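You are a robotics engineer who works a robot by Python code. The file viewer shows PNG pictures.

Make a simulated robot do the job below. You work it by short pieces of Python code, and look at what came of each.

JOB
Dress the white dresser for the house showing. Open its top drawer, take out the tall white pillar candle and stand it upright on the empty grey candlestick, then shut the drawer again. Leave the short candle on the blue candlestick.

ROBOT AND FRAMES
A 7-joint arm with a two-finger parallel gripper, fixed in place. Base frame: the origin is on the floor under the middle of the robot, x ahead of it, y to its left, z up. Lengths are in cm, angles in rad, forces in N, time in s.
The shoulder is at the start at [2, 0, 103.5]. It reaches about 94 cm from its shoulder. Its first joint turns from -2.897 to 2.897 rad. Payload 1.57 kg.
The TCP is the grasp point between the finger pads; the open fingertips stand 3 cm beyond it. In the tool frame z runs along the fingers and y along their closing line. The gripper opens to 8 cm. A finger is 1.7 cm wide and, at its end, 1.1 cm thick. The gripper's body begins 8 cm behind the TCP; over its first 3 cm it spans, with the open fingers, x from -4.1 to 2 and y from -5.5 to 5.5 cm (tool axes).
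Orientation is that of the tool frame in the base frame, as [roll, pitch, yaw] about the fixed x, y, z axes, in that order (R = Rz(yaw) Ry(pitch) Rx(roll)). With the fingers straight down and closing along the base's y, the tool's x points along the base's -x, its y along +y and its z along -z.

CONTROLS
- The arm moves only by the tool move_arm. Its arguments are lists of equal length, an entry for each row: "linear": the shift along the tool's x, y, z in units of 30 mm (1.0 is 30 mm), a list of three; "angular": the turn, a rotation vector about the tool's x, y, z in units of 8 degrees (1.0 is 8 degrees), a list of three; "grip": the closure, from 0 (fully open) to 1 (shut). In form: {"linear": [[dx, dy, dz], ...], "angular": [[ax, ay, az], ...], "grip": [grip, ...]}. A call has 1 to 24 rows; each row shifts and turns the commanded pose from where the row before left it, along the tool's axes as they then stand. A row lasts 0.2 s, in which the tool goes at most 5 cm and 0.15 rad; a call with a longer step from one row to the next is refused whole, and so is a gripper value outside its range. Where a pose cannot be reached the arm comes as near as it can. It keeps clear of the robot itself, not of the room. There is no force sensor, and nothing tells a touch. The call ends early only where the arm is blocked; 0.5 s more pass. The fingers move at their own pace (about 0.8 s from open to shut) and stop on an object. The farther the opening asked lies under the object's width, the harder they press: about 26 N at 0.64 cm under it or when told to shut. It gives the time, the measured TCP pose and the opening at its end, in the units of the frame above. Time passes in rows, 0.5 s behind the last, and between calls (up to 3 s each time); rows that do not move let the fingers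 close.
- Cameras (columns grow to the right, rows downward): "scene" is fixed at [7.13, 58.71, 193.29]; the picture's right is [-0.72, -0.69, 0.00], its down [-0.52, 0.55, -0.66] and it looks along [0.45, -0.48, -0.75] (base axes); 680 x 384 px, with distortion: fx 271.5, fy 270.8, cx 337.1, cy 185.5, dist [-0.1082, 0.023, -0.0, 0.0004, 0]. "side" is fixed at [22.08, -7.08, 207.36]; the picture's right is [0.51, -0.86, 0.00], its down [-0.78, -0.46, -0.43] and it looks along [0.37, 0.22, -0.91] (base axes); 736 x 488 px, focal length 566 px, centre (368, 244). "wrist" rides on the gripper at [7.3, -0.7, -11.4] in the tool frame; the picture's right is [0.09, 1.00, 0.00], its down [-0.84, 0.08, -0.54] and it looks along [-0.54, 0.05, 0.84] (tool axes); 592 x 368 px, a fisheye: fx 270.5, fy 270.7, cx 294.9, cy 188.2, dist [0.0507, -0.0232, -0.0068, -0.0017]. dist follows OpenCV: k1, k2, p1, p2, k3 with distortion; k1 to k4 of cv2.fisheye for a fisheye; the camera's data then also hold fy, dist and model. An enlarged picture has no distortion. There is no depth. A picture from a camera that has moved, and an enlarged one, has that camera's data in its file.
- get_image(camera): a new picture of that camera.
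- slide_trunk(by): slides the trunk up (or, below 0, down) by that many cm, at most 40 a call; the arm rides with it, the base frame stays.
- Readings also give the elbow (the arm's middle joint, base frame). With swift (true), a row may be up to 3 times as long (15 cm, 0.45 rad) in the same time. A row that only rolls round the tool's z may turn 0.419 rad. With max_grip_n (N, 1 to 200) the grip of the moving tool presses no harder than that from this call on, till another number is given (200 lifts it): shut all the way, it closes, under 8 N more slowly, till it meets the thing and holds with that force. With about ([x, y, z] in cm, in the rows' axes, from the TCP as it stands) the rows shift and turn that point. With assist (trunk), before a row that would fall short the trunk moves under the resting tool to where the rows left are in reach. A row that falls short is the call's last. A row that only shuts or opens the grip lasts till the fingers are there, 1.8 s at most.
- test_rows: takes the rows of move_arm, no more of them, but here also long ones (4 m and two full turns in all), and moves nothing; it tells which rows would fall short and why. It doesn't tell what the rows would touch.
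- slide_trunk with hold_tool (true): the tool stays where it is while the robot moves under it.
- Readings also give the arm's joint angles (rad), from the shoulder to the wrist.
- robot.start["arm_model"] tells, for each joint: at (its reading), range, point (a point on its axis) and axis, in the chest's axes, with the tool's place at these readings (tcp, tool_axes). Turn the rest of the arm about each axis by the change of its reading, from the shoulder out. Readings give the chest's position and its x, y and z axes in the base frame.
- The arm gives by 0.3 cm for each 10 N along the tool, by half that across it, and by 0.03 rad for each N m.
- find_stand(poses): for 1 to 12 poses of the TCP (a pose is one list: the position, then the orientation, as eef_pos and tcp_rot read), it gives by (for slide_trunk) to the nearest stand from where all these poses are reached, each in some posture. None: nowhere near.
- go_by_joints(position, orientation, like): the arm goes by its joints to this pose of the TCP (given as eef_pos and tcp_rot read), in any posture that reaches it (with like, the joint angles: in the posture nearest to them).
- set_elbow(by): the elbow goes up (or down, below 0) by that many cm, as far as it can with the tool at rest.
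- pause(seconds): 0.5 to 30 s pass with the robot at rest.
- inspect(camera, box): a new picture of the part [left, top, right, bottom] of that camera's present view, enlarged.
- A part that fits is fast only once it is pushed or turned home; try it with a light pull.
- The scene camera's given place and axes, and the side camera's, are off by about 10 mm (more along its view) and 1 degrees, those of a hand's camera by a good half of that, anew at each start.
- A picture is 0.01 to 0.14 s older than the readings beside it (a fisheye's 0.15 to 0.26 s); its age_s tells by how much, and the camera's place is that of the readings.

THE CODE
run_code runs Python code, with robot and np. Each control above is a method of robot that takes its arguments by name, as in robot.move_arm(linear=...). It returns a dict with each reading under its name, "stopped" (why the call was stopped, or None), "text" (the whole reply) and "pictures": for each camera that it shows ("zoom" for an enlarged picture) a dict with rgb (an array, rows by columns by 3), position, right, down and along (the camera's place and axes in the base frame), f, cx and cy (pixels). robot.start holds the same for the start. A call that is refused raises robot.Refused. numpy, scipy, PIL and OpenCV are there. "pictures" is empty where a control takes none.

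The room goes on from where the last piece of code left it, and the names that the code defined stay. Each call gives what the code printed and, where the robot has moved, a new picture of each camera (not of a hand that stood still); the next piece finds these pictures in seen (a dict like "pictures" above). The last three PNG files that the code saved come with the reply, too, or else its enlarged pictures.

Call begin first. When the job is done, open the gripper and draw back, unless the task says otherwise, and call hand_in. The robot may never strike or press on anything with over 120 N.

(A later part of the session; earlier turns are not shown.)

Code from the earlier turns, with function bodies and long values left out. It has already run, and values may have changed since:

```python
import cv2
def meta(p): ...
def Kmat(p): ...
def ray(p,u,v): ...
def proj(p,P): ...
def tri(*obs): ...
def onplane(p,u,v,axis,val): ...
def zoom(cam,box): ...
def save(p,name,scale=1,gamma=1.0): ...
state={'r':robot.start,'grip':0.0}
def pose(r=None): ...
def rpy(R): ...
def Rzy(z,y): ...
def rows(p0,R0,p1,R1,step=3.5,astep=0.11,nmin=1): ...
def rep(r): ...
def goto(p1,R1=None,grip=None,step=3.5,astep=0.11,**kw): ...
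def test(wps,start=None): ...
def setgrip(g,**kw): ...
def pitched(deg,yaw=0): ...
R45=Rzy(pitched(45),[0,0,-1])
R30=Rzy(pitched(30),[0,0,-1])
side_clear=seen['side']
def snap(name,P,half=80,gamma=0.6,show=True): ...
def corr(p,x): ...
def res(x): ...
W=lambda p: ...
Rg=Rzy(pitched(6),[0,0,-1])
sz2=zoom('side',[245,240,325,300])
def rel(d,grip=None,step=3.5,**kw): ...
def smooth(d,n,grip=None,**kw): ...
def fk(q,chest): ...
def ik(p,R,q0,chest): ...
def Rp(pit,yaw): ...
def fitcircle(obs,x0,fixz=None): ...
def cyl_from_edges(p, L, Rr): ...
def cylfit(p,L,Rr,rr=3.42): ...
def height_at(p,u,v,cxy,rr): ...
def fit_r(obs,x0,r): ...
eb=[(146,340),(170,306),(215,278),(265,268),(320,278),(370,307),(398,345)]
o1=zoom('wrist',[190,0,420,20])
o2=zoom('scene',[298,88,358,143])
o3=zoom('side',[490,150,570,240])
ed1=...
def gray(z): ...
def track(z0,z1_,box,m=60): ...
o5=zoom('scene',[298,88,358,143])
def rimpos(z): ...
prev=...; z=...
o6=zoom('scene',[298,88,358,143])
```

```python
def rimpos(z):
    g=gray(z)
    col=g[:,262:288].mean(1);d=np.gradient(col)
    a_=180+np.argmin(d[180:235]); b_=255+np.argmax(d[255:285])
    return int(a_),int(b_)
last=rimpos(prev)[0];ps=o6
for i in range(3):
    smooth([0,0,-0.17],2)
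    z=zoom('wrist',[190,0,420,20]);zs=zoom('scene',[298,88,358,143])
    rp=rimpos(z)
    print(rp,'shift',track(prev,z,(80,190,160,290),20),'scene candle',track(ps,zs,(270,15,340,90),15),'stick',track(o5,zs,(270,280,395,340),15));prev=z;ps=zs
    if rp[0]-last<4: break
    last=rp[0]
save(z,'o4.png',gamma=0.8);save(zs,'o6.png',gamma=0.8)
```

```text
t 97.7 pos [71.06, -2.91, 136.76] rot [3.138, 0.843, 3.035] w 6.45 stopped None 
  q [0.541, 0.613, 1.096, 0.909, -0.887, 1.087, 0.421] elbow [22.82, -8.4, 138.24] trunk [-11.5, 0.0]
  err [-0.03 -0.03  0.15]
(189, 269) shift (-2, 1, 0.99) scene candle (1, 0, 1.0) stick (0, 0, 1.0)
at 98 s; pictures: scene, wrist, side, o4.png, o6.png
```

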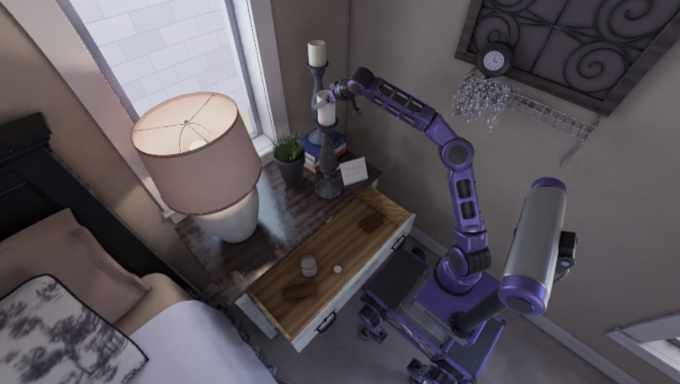

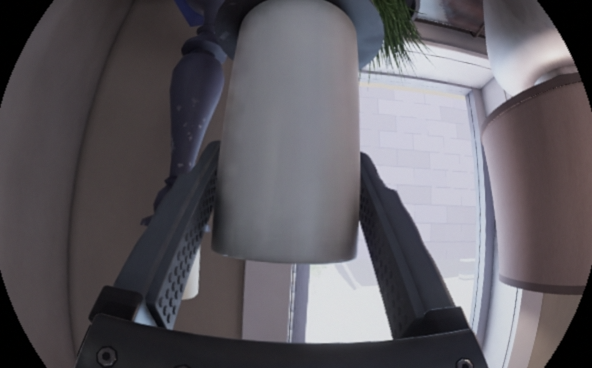

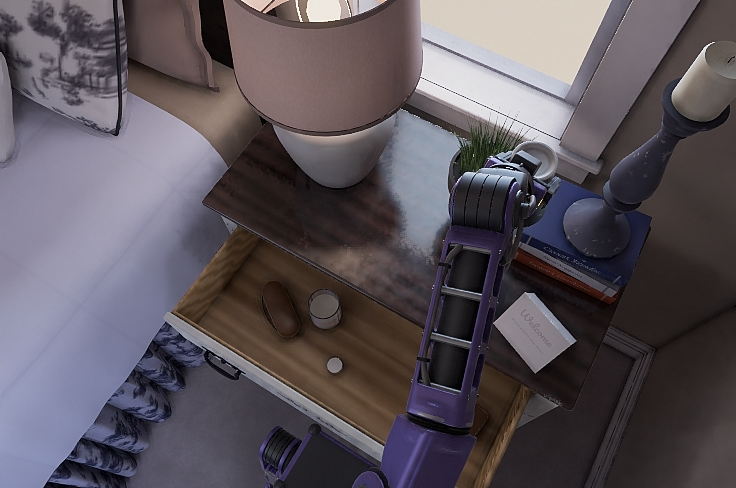

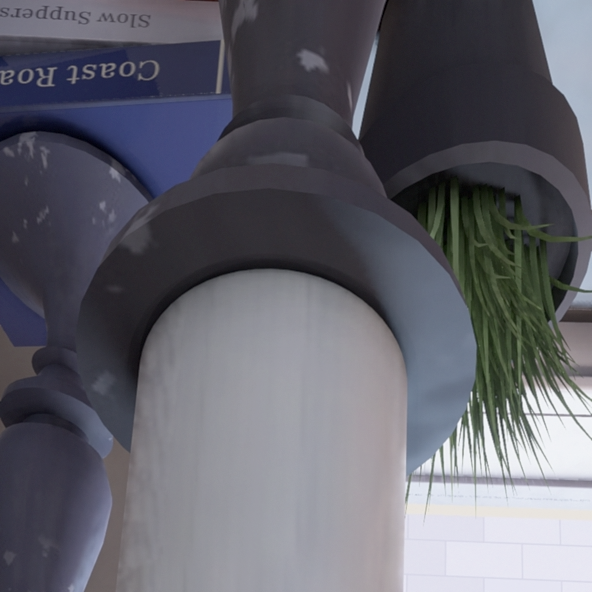

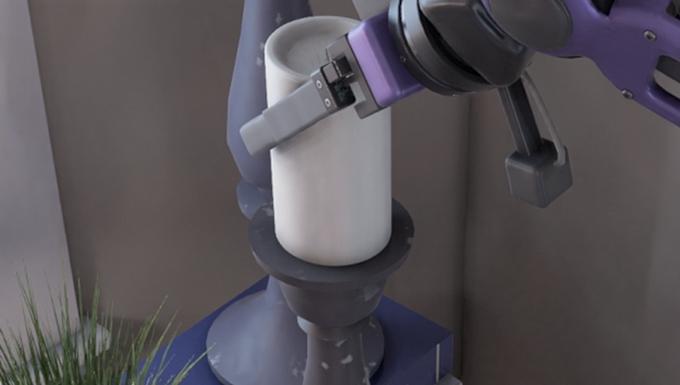

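```python
gs=[0.28,0.24,0.2,0.16,0.1,0.0]
r=robot.move_arm(linear=[[0,0,0]]*len(gs),angular=[[0,0,0]]*len(gs),grip=gs);state['grip']=0.0;rep(r)
robot.pause(seconds=0.5)
q1_=zoom('wrist',[150,0,440,290]);save(q1_,'q1.png',gamma=0.8)
q2_=zoom('scene',[298,88,358,143]);save(q2_,'q2.png',gamma=0.8)
p,R=pose()
test([(p+[-6,0.6,3],R),(p+[-14,1.5,4],R)])
```

```text
t 99.5 pos [71.07, -3.01, 136.56] rot [3.138, 0.841, 3.035] w 7.98 stopped None 
  q [0.545, 0.611, 1.094, 0.92, -0.887, 1.082, 0.426] elbow [22.43, -8.61, 138.57] trunk [-11.5, 0.0]
every row is in reach
at 100 s; pictures: scene, wrist, side, q1.png, q2.png
```

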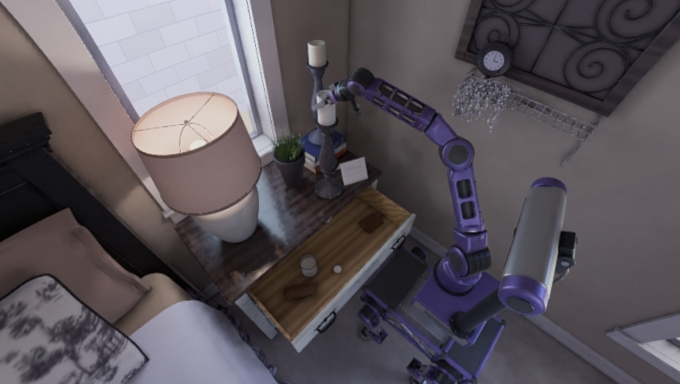

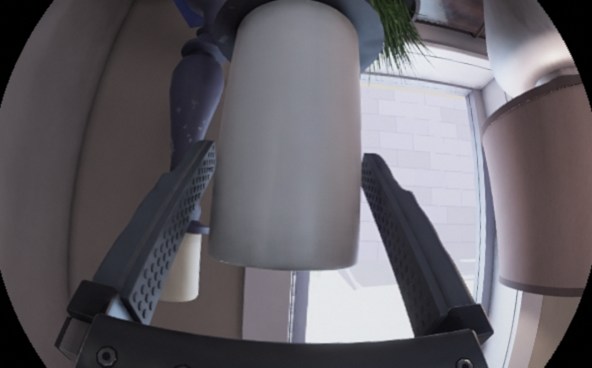

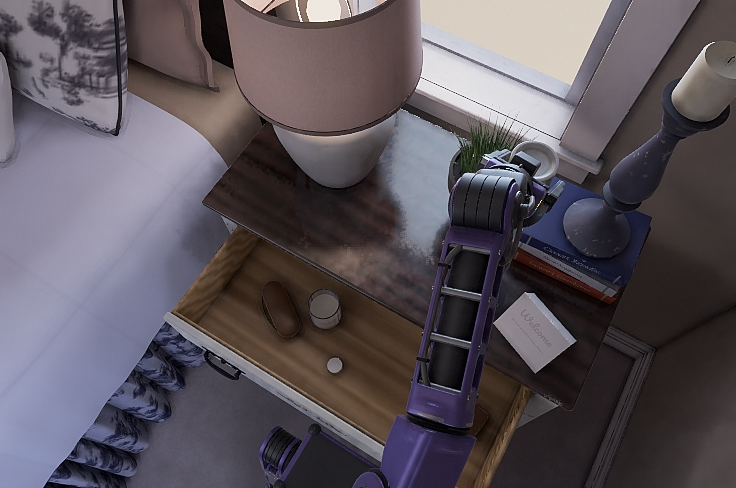

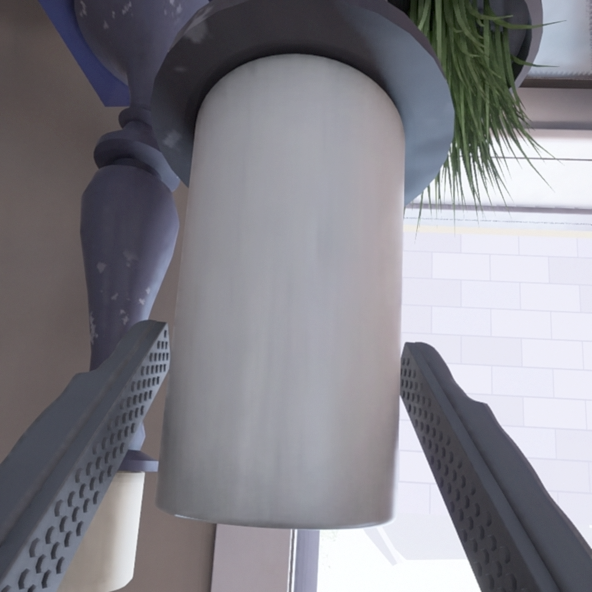

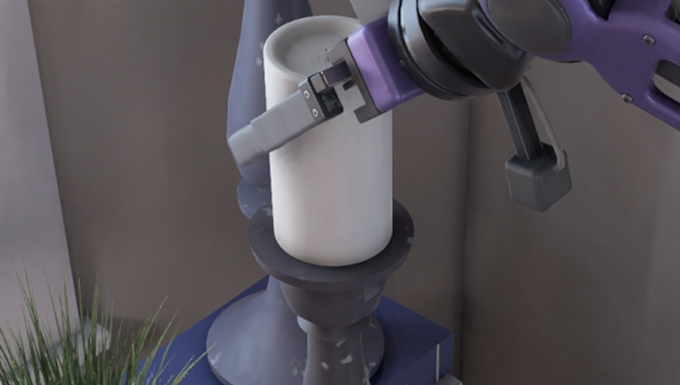

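```python
p,R=pose()
d=np.array([-7,0,4.0]);d-=R[:,1]*(d@R[:,1])
smooth(d,14)
smooth([-7,1,0],8)
r1=zoom('side',[470,120,590,245]);save(r1,'r1.png',gamma=0.8)
r2=zoom('scene',[298,88,358,143]);save(r2,'r2.png',gamma=0.8)
Rv=Rzy(pitched(40),[0,0,-1])
test([((50,12,120),Rp(65,0)),((46,30,106),Rp(75,10)),((35,38,100),Rv),((22,40.8,86),Rzy(pitched(20),[0,0,-1])),((21.6,40.8,70),Rg),((26.7,40.8,69.5),Rg),((57,40.8,69.5),Rg)])
```

```text
t 103.1 pos [64.22, -2.25, 140.48] rot [3.138, 0.841, 3.037] w 7.98 stopped None 
  q [0.761, 0.428, 1.218, 1.096, -0.752, 1.087, 0.436] elbow [15.78, -8.46, 142.35] trunk [-11.5, 0.0]
  err [ 0.08  0.05 -0.08]
t 105.0 pos [57.13, -1.14, 140.55] rot [3.139, 0.841, 3.037] w 7.98 stopped None 
  q [1.281, 0.171, 1.503, 1.368, -0.44, 0.956, 0.354] elbow [7.37, -5.16, 145.28] trunk [-11.5, 0.0]
  err [-0.09  0.11  0.07]
every row is in reach
at 105 s; pictures: scene, wrist, side, r1.png, r2.png
```

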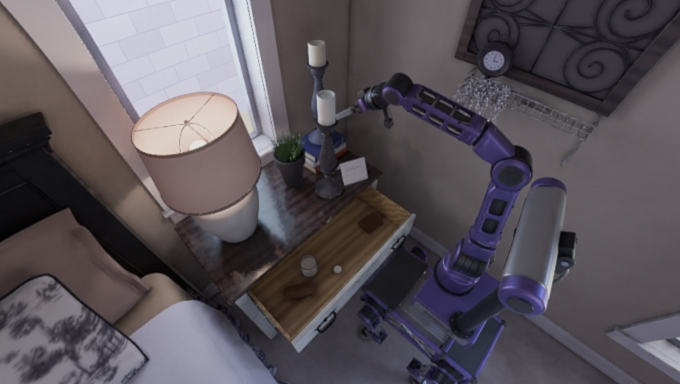

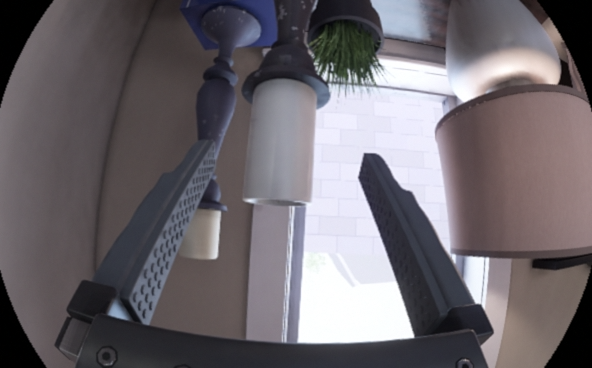

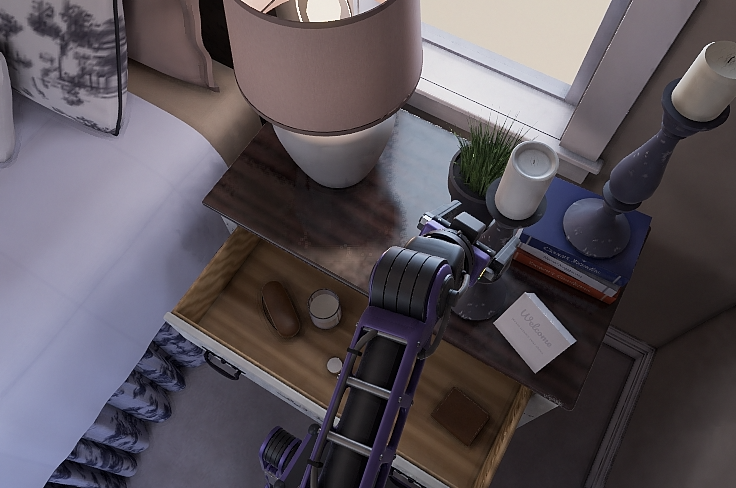

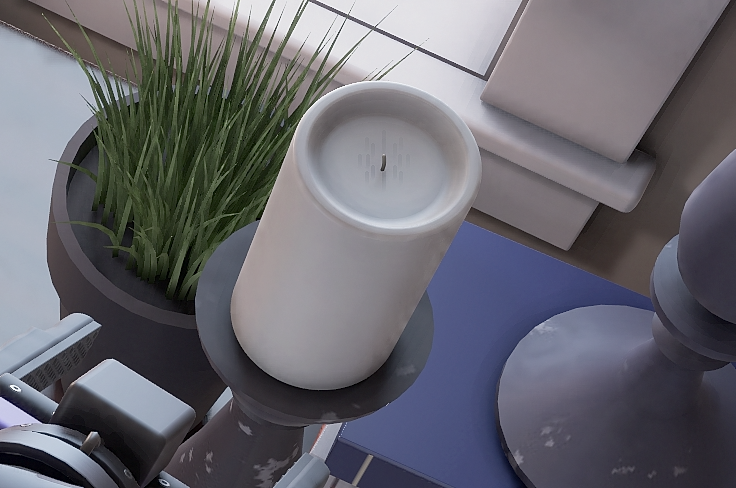

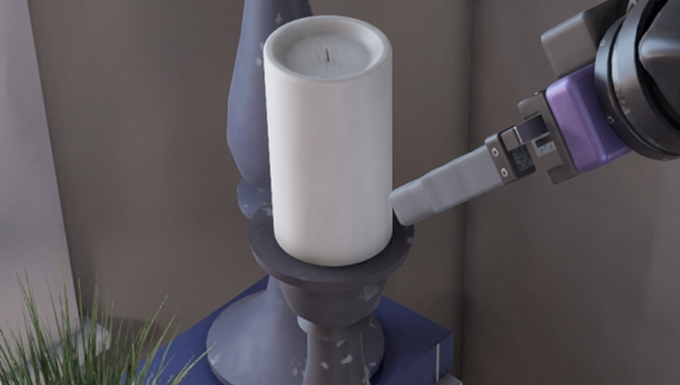

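```python
goto((50,12,122),Rp(68,5))
r=robot.slide_trunk(by=-6.5);rep(r)
test([((46,30,104),Rp(75,10)),((35,38,100),Rv),((22,40.8,86),Rzy(pitched(20),[0,0,-1])),((21.6,40.8,70),Rg),((26.7,40.8,69.5),Rg),((57,40.8,69.5),Rg)])
goto((46,30,104),Rp(75,10))
goto((35,38,100),Rv,grip=0.68)
test([((22,40.8,86),Rzy(pitched(20),[0,0,-1])),((21.6,40.8,70),Rg),((26.7,40.8,69.5),Rg),((57,40.8,69.5),Rg)])
```

```text
t 107.0 pos [50.21, 11.81, 121.94] rot [-3.139, 0.384, -3.061] w 7.98 stopped None 
  q [0.909, 0.257, 1.395, 1.682, -0.44, 1.075, 0.497] elbow [10.68, -5.52, 144.6] trunk [-11.5, 0.0]
  err [ 0.21 -0.19 -0.06] [-0.   -0.   -0.01]
t 108.4 pos [50.23, 11.85, 115.39] rot [3.14, 0.385, -3.059] w 7.98 stopped None 
  q [0.911, 0.262, 1.4, 1.686, -0.445, 1.072, 0.503] elbow [11.14, -5.71, 138.45] trunk [-5.0, 6.5]
every row is in reach
t 110.2 pos [46.06, 29.97, 104.11] rot [-3.135, 0.262, -2.962] w 7.98 stopped None 
  q [0.147, 0.522, 1.089, 1.67, -0.712, 1.093, 0.956] elbow [21.68, 0.32, 133.93] trunk [-5.0, 6.5]
  err [ 0.06 -0.03  0.11] [-0.01 -0.    0.  ]
t 113.3 pos [34.72, 37.96, 99.95] rot [-2.271, 0.005, -1.574] w 2.53 stopped None 
  q [-0.335, 0.49, 1.023, 2.07, -1.497, 1.211, 0.616] elbow [18.42, 8.84, 134.5] trunk [-5.0, 6.5]
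  err [-0.28 -0.04 -0.05] [ 0.01  0.   -0.  ]
every row is in reach
at 113 s; pictures: scene, wrist, side
```

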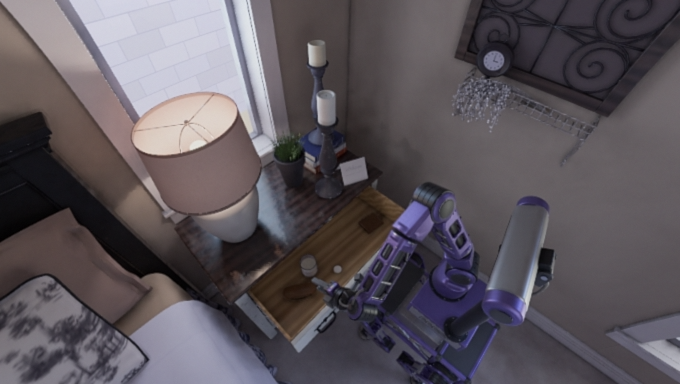

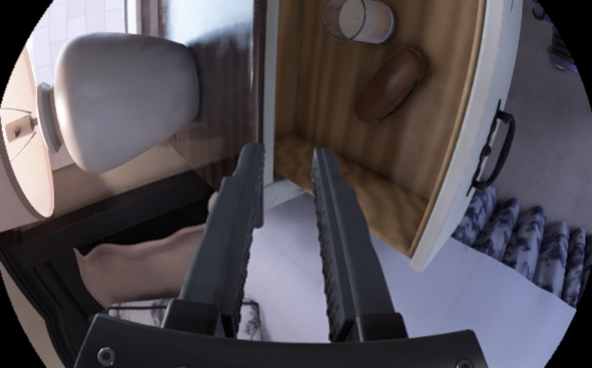

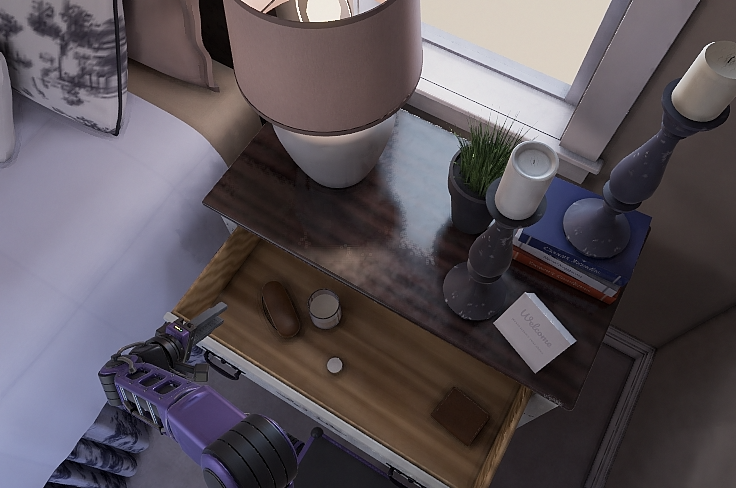

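```python
goto((22,40.8,87),Rzy(pitched(20),[0,0,-1]))
goto((21.6,40.8,70.05),Rg,step=2.5)
b1=snap('b1',[27.6,40.8,69.3],70)
b2=zoom('side',[185,335,265,400]);save(b2,'b2.png',gamma=0.6)
```

```text
t 115.0 pos [21.97, 41.09, 87.0] rot [-1.914, 0.002, -1.572] w 2.53 stopped None 
  q [-1.007, 0.932, 0.696, 2.082, -1.714, 1.735, 1.258] elbow [16.39, 27.13, 122.73] trunk [-5.0, 6.5]
  err [-0.03  0.29  0.  ] [ 0.   -0.01 -0.  ]
t 116.8 pos [21.55, 40.49, 70.13] rot [-1.682, -0.005, -1.565] w 2.53 stopped None 
  q [-1.403, 1.377, 0.248, 1.765, -1.695, 1.7, 1.529] elbow [7.24, 35.85, 106.41] trunk [-5.0, 6.5]
  err [-0.05 -0.31  0.08] [-0.01  0.01  0.01]
at 117 s; pictures: scene, wrist, side, b1.png, b2.png
```

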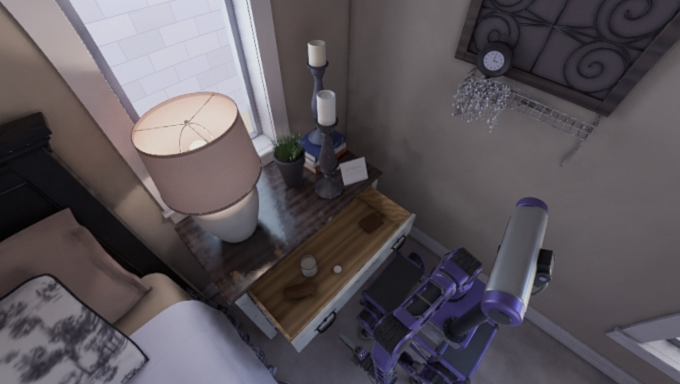

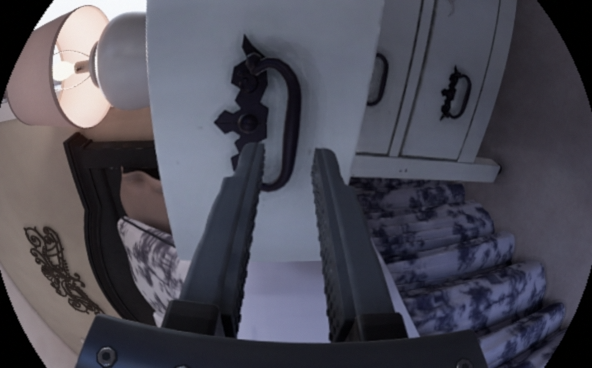

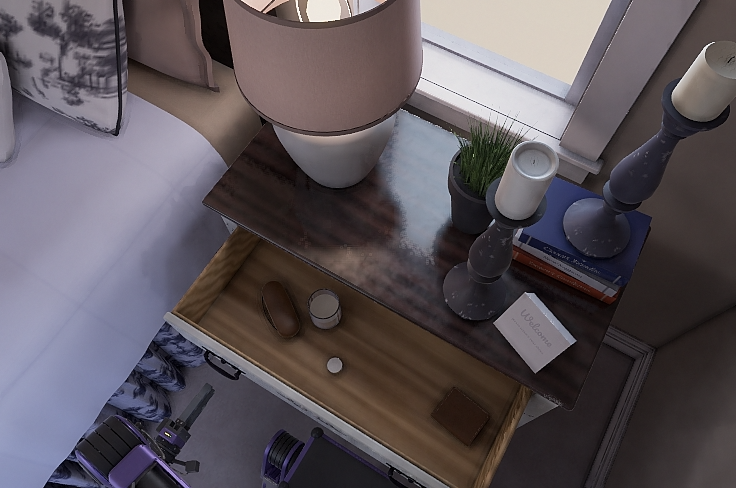

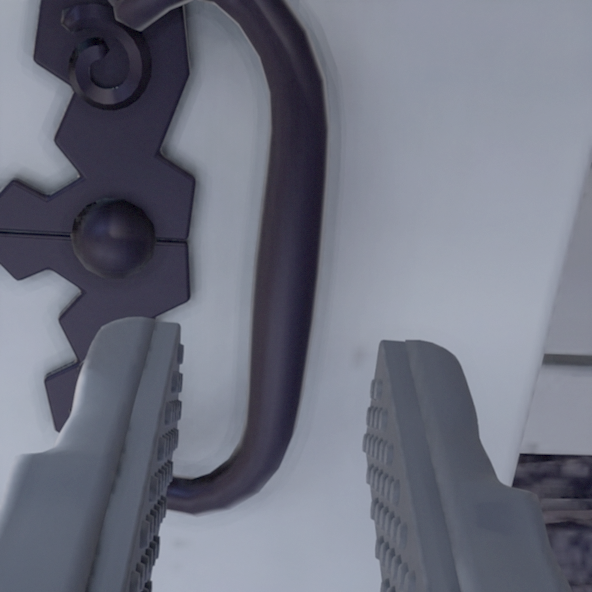

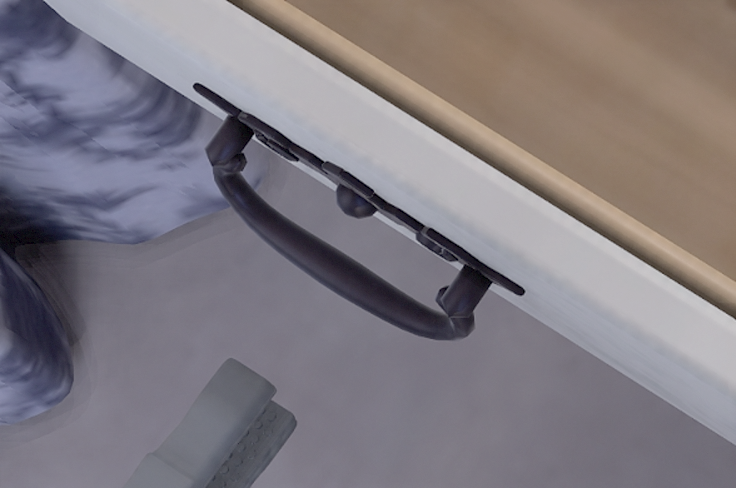

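```python
goto((26.4,40.8,69.5),Rg,grip=0.72,step=1.0)
setgrip(1.0)
b3=snap('b3',pose()[0]+Rg[:,2]*1.2,70)
if 0.9<state['r']['gripper_width']<1.35:
    smooth([14,0,0],24)
    smooth([54.5-pose()[0][0],0,0],24)
    b4=zoom('side',[245,240,325,300]);save(b4,'b4.png',gamma=0.6)
    b5=snap('b5',pose()[0]+Rg[:,2]*1.2,70)
```

```text
t 118.3 pos [26.51, 40.8, 69.55] rot [-1.675, 0.002, -1.575] w 2.26 stopped None 
  q [-1.347, 1.386, 0.183, 1.73, -1.758, 1.639, 1.511] elbow [9.29, 34.9, 106.02] trunk [-4.5, 7.0]
  err [0.11 0.   0.05] [ 0. -0. -0.]
t 118.8 pos [26.52, 40.79, 69.59] rot [-1.675, 0.002, -1.575] w 1.12 stopped None 
  q [-1.347, 1.386, 0.183, 1.73, -1.758, 1.639, 1.511] elbow [9.56, 35.06, 106.23] trunk [-4.5, 7.0]
t 124.0 pos [40.13, 40.79, 69.5] rot [-1.671, -0.002, -1.576] w 1.11 stopped None 
  q [-1.176, 1.389, 0.03, 1.63, -1.946, 1.452, 1.447] elbow [15.82, 33.28, 106.33] trunk [-4.5, 7.0]
  err [-0.39  0.   -0.09]
t 129.0 pos [54.66, 40.76, 69.53] rot [-1.669, -0.002, -1.576] w 1.11 stopped None 
  q [-1.007, 1.457, -0.099, 1.358, -2.073, 1.218, 1.337] elbow [21.69, 30.58, 103.88] trunk [-4.5, 7.0]
  err [ 0.16 -0.03  0.03]
at 129 s; pictures: scene, wrist, side, b3.png, b4.png, b5.png
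```

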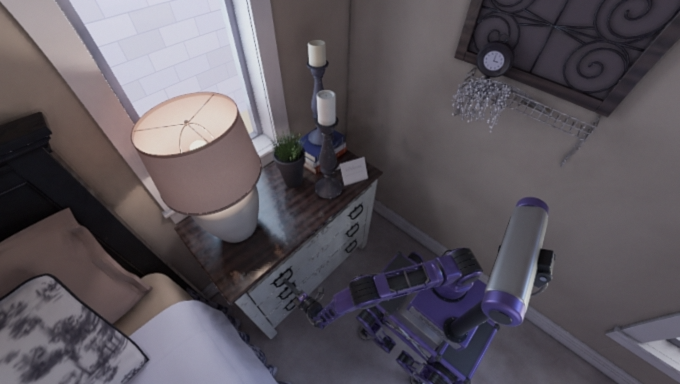

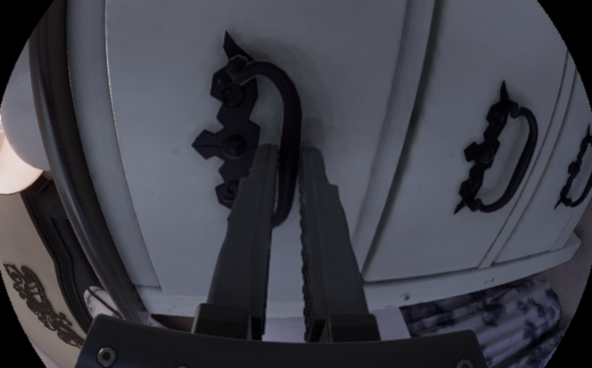

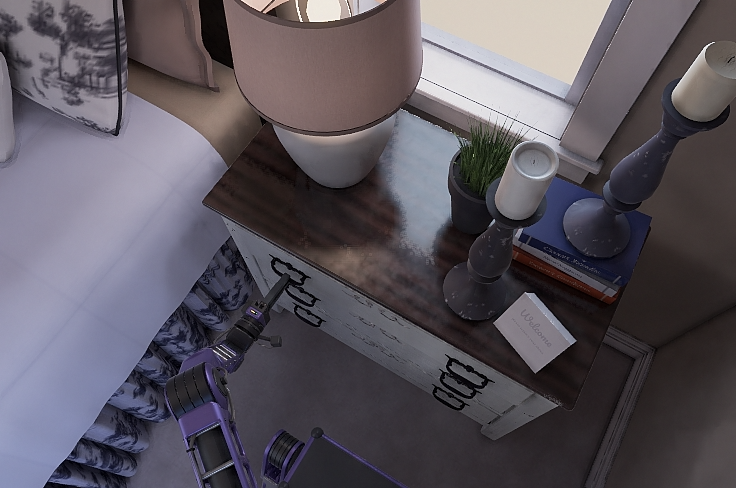

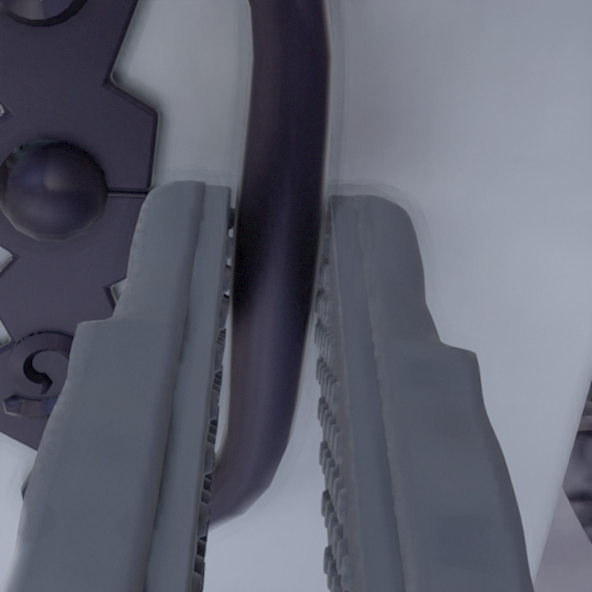

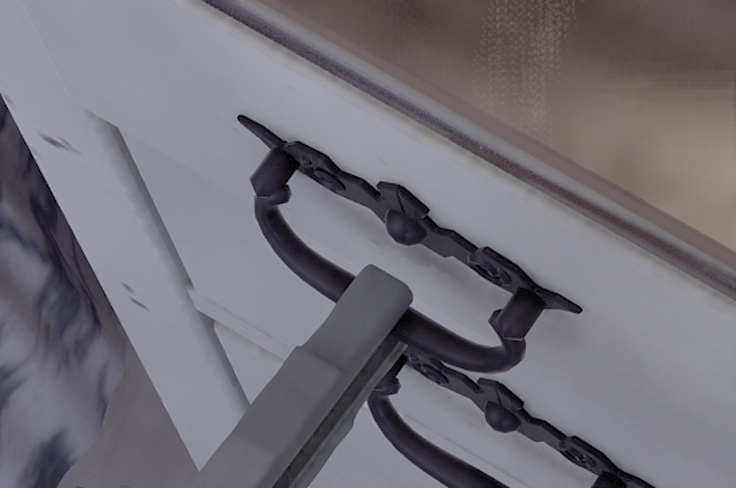

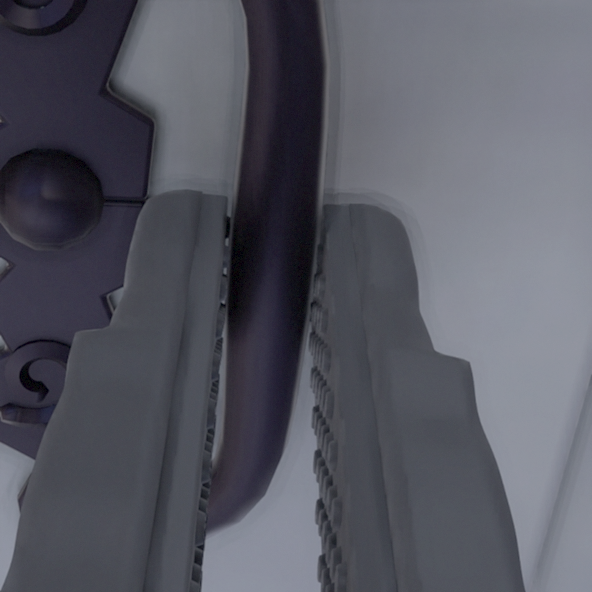

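```python
x_shut=onplane(sz2,261,85,2,73)[0]
def left_open():
    z=zoom('side',[245,240,325,300])
    dx,dy,sc=track(sz2,z,(255,78,330,135),50)
    return x_shut-onplane(z,261+dx,85+dy,2,73)[0],sc,z
g,sc,z=left_open();print('open by',g,sc)
smooth([g,0,0],10)
g,sc,z=left_open();print('open by',g,sc)
smooth([max(g,0)+0.15,0,0],4)
g,sc,z=left_open();print('open by',g,sc)
save(z,'b6.png',gamma=0.6)
```

```text
open by 1.27205508423814 1.0
t 131.0 pos [55.92, 40.83, 69.48] rot [-1.669, -0.001, -1.576] w 1.11 stopped None 
  q [-0.991, 1.47, -0.108, 1.325, -2.08, 1.197, 1.323] elbow [22.16, 30.03, 103.27] trunk [-4.5, 7.0]
  err [-0.01  0.07 -0.05]
open by 0.0 1.0
t 131.9 pos [55.92, 40.83, 69.48] rot [-1.669, -0.001, -1.576] w 1.11 stopped None 
  q [-0.991, 1.47, -0.108, 1.323, -2.08, 1.196, 1.323] elbow [22.16, 30.03, 103.27] trunk [-4.5, 7.0]
  err [-0.15  0.    0.  ]
open by 0.0 1.0
at 132 s; pictures: scene, wrist, side, b6.png
```

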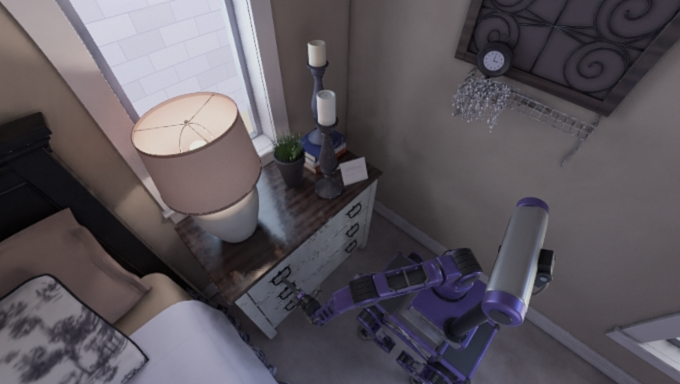

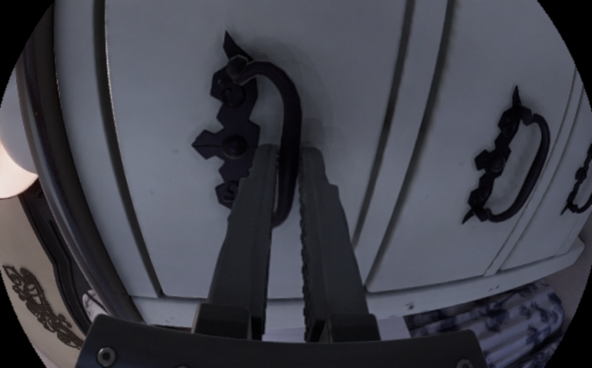

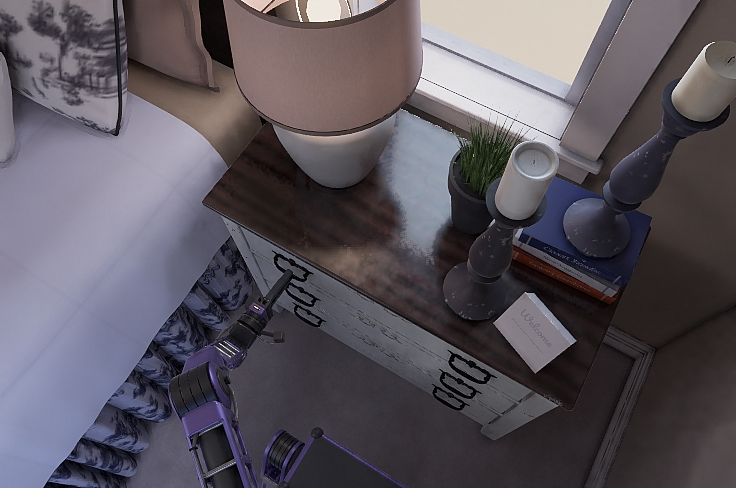

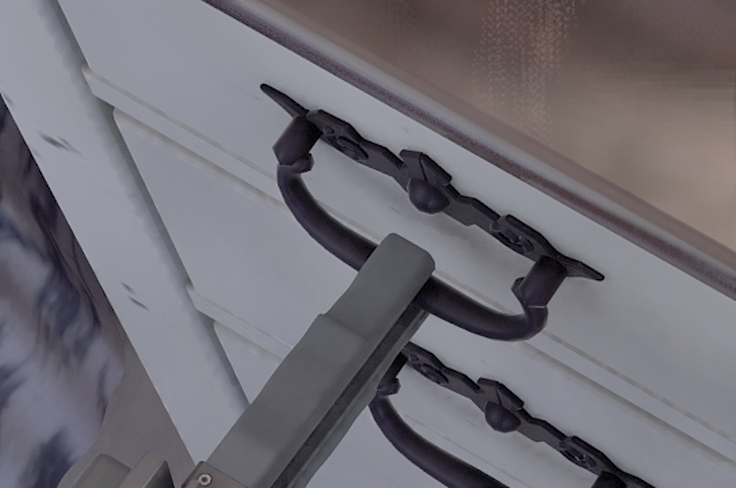

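```python
setgrip(0.68)
smooth(-Rg[:,2]*7,8)
goto((42,38,84),R30,grip=0.0)
goto((40,35,100),R45)
r=robot.pause(seconds=3);rep(r)
g,sc,z=left_open();print('open by',g,sc)
now=robot.get_image(camera='side')['pictures']['side']
diff=np.abs(now['rgb'].astype(int)-side_clear['rgb'].astype(int)).max(2)
save(np.clip(diff*4,0,255).astype(np.uint8),'diff.png')
e1_=zoom('side',[440,20,736,330]);save(e1_,'e1.png',gamma=0.8)
e2_=zoom('scene',[260,30,400,210]);save(e2_,'e2.png',gamma=0.8)
```

```text
t 132.5 pos [56.29, 40.68, 69.16] rot [-1.676, -0.004, -1.573] w 2.61 stopped None 
  q [-0.984, 1.475, -0.112, 1.314, -2.082, 1.185, 1.314] elbow [22.35, 29.91, 103.15] trunk [-4.5, 7.0]
t 134.4 pos [49.34, 40.88, 70.01] rot [-1.678, -0.007, -1.574] w 2.61 stopped None 
  q [-1.065, 1.398, -0.052, 1.506, -2.042, 1.307, 1.377] elbow [19.61, 31.31, 105.46] trunk [-4.5, 7.0]
  err [0.01 0.2  0.12]
t 135.9 pos [41.74, 37.89, 83.98] rot [-2.091, 0.006, -1.567] w 8.0 stopped None 
  q [-0.986, 0.77, 0.108, 2.026, -1.876, 0.977, 1.164] elbow [16.89, 23.04, 126.69] trunk [-5.0, 6.5]
  err [-0.26 -0.11 -0.02] [ 0.01 -0.    0.  ]
t 137.3 pos [40.09, 34.89, 99.98] rot [-2.357, 0.001, -1.572] w 8.0 stopped None 
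  q [-0.805, 0.283, 0.229, 2.044, -1.216, 0.761, 0.349] elbow [10.42, 10.23, 137.03] trunk [-5.0, 6.5]
  err [ 0.09 -0.11 -0.02] [ 0.  0. -0.]
t 140.3 pos [40.09, 34.89, 99.97] rot [-2.354, 0.001, -1.572] w 8.0 stopped None 
  q [-0.805, 0.283, 0.227, 2.044, -1.218, 0.763, 0.353] elbow [10.72, 10.07, 136.8] trunk [-5.0, 6.5]
open by 0.0 1.0
at 140 s; pictures: scene, wrist, side, diff.png, e1.png, e2.png
```

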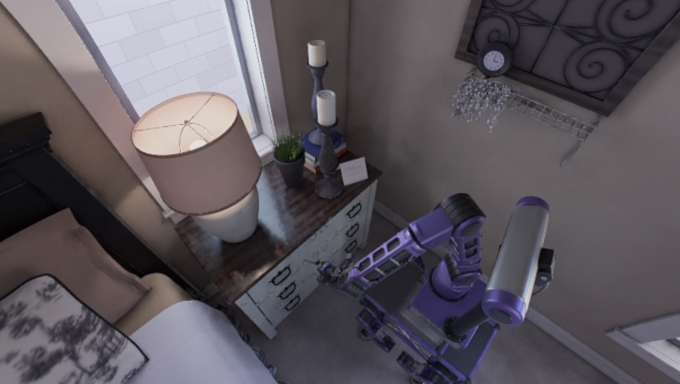

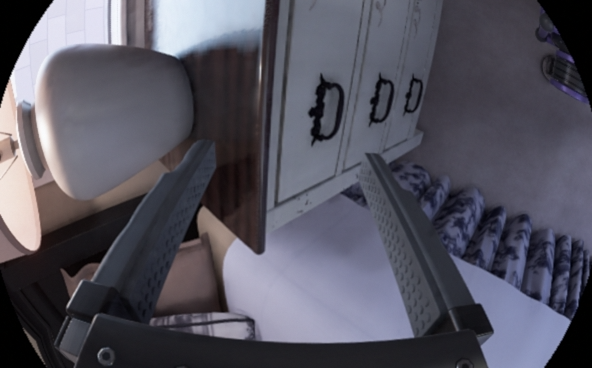

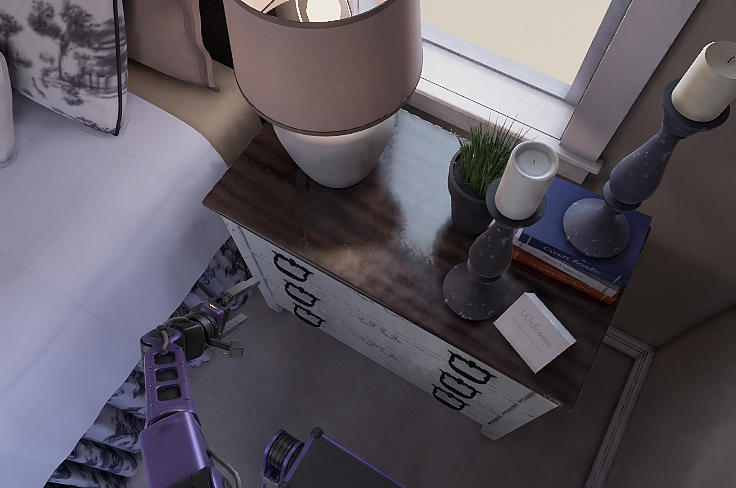

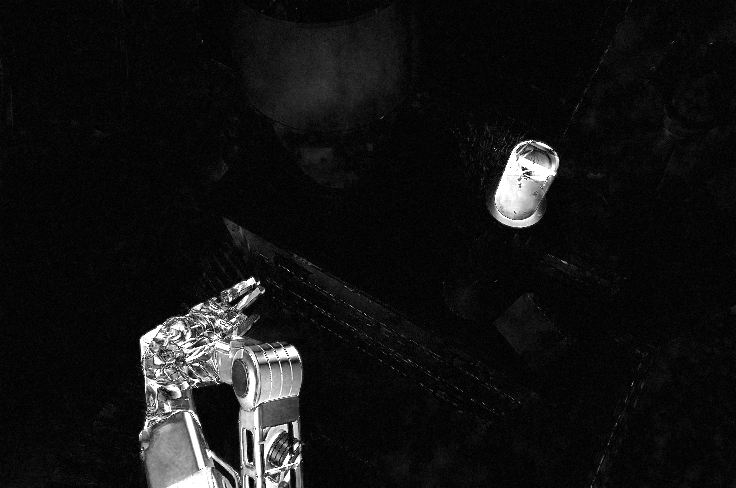

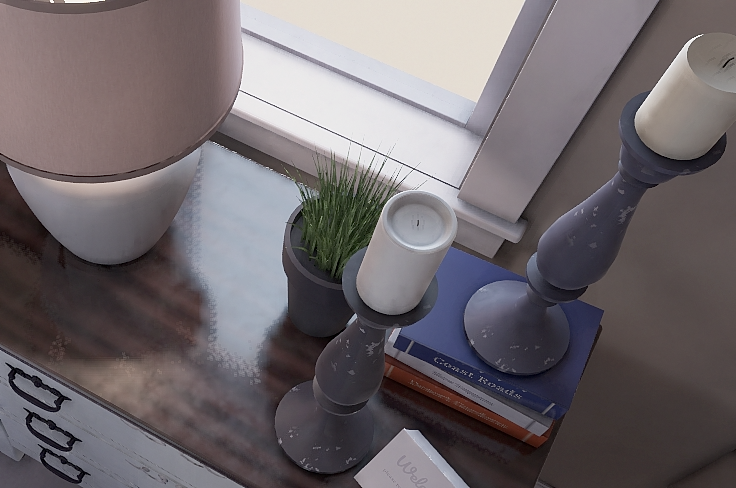

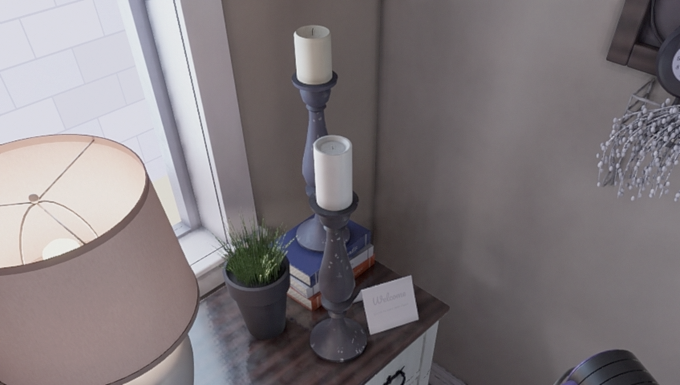

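Request:
hand_in()

```text
Handed in.
```

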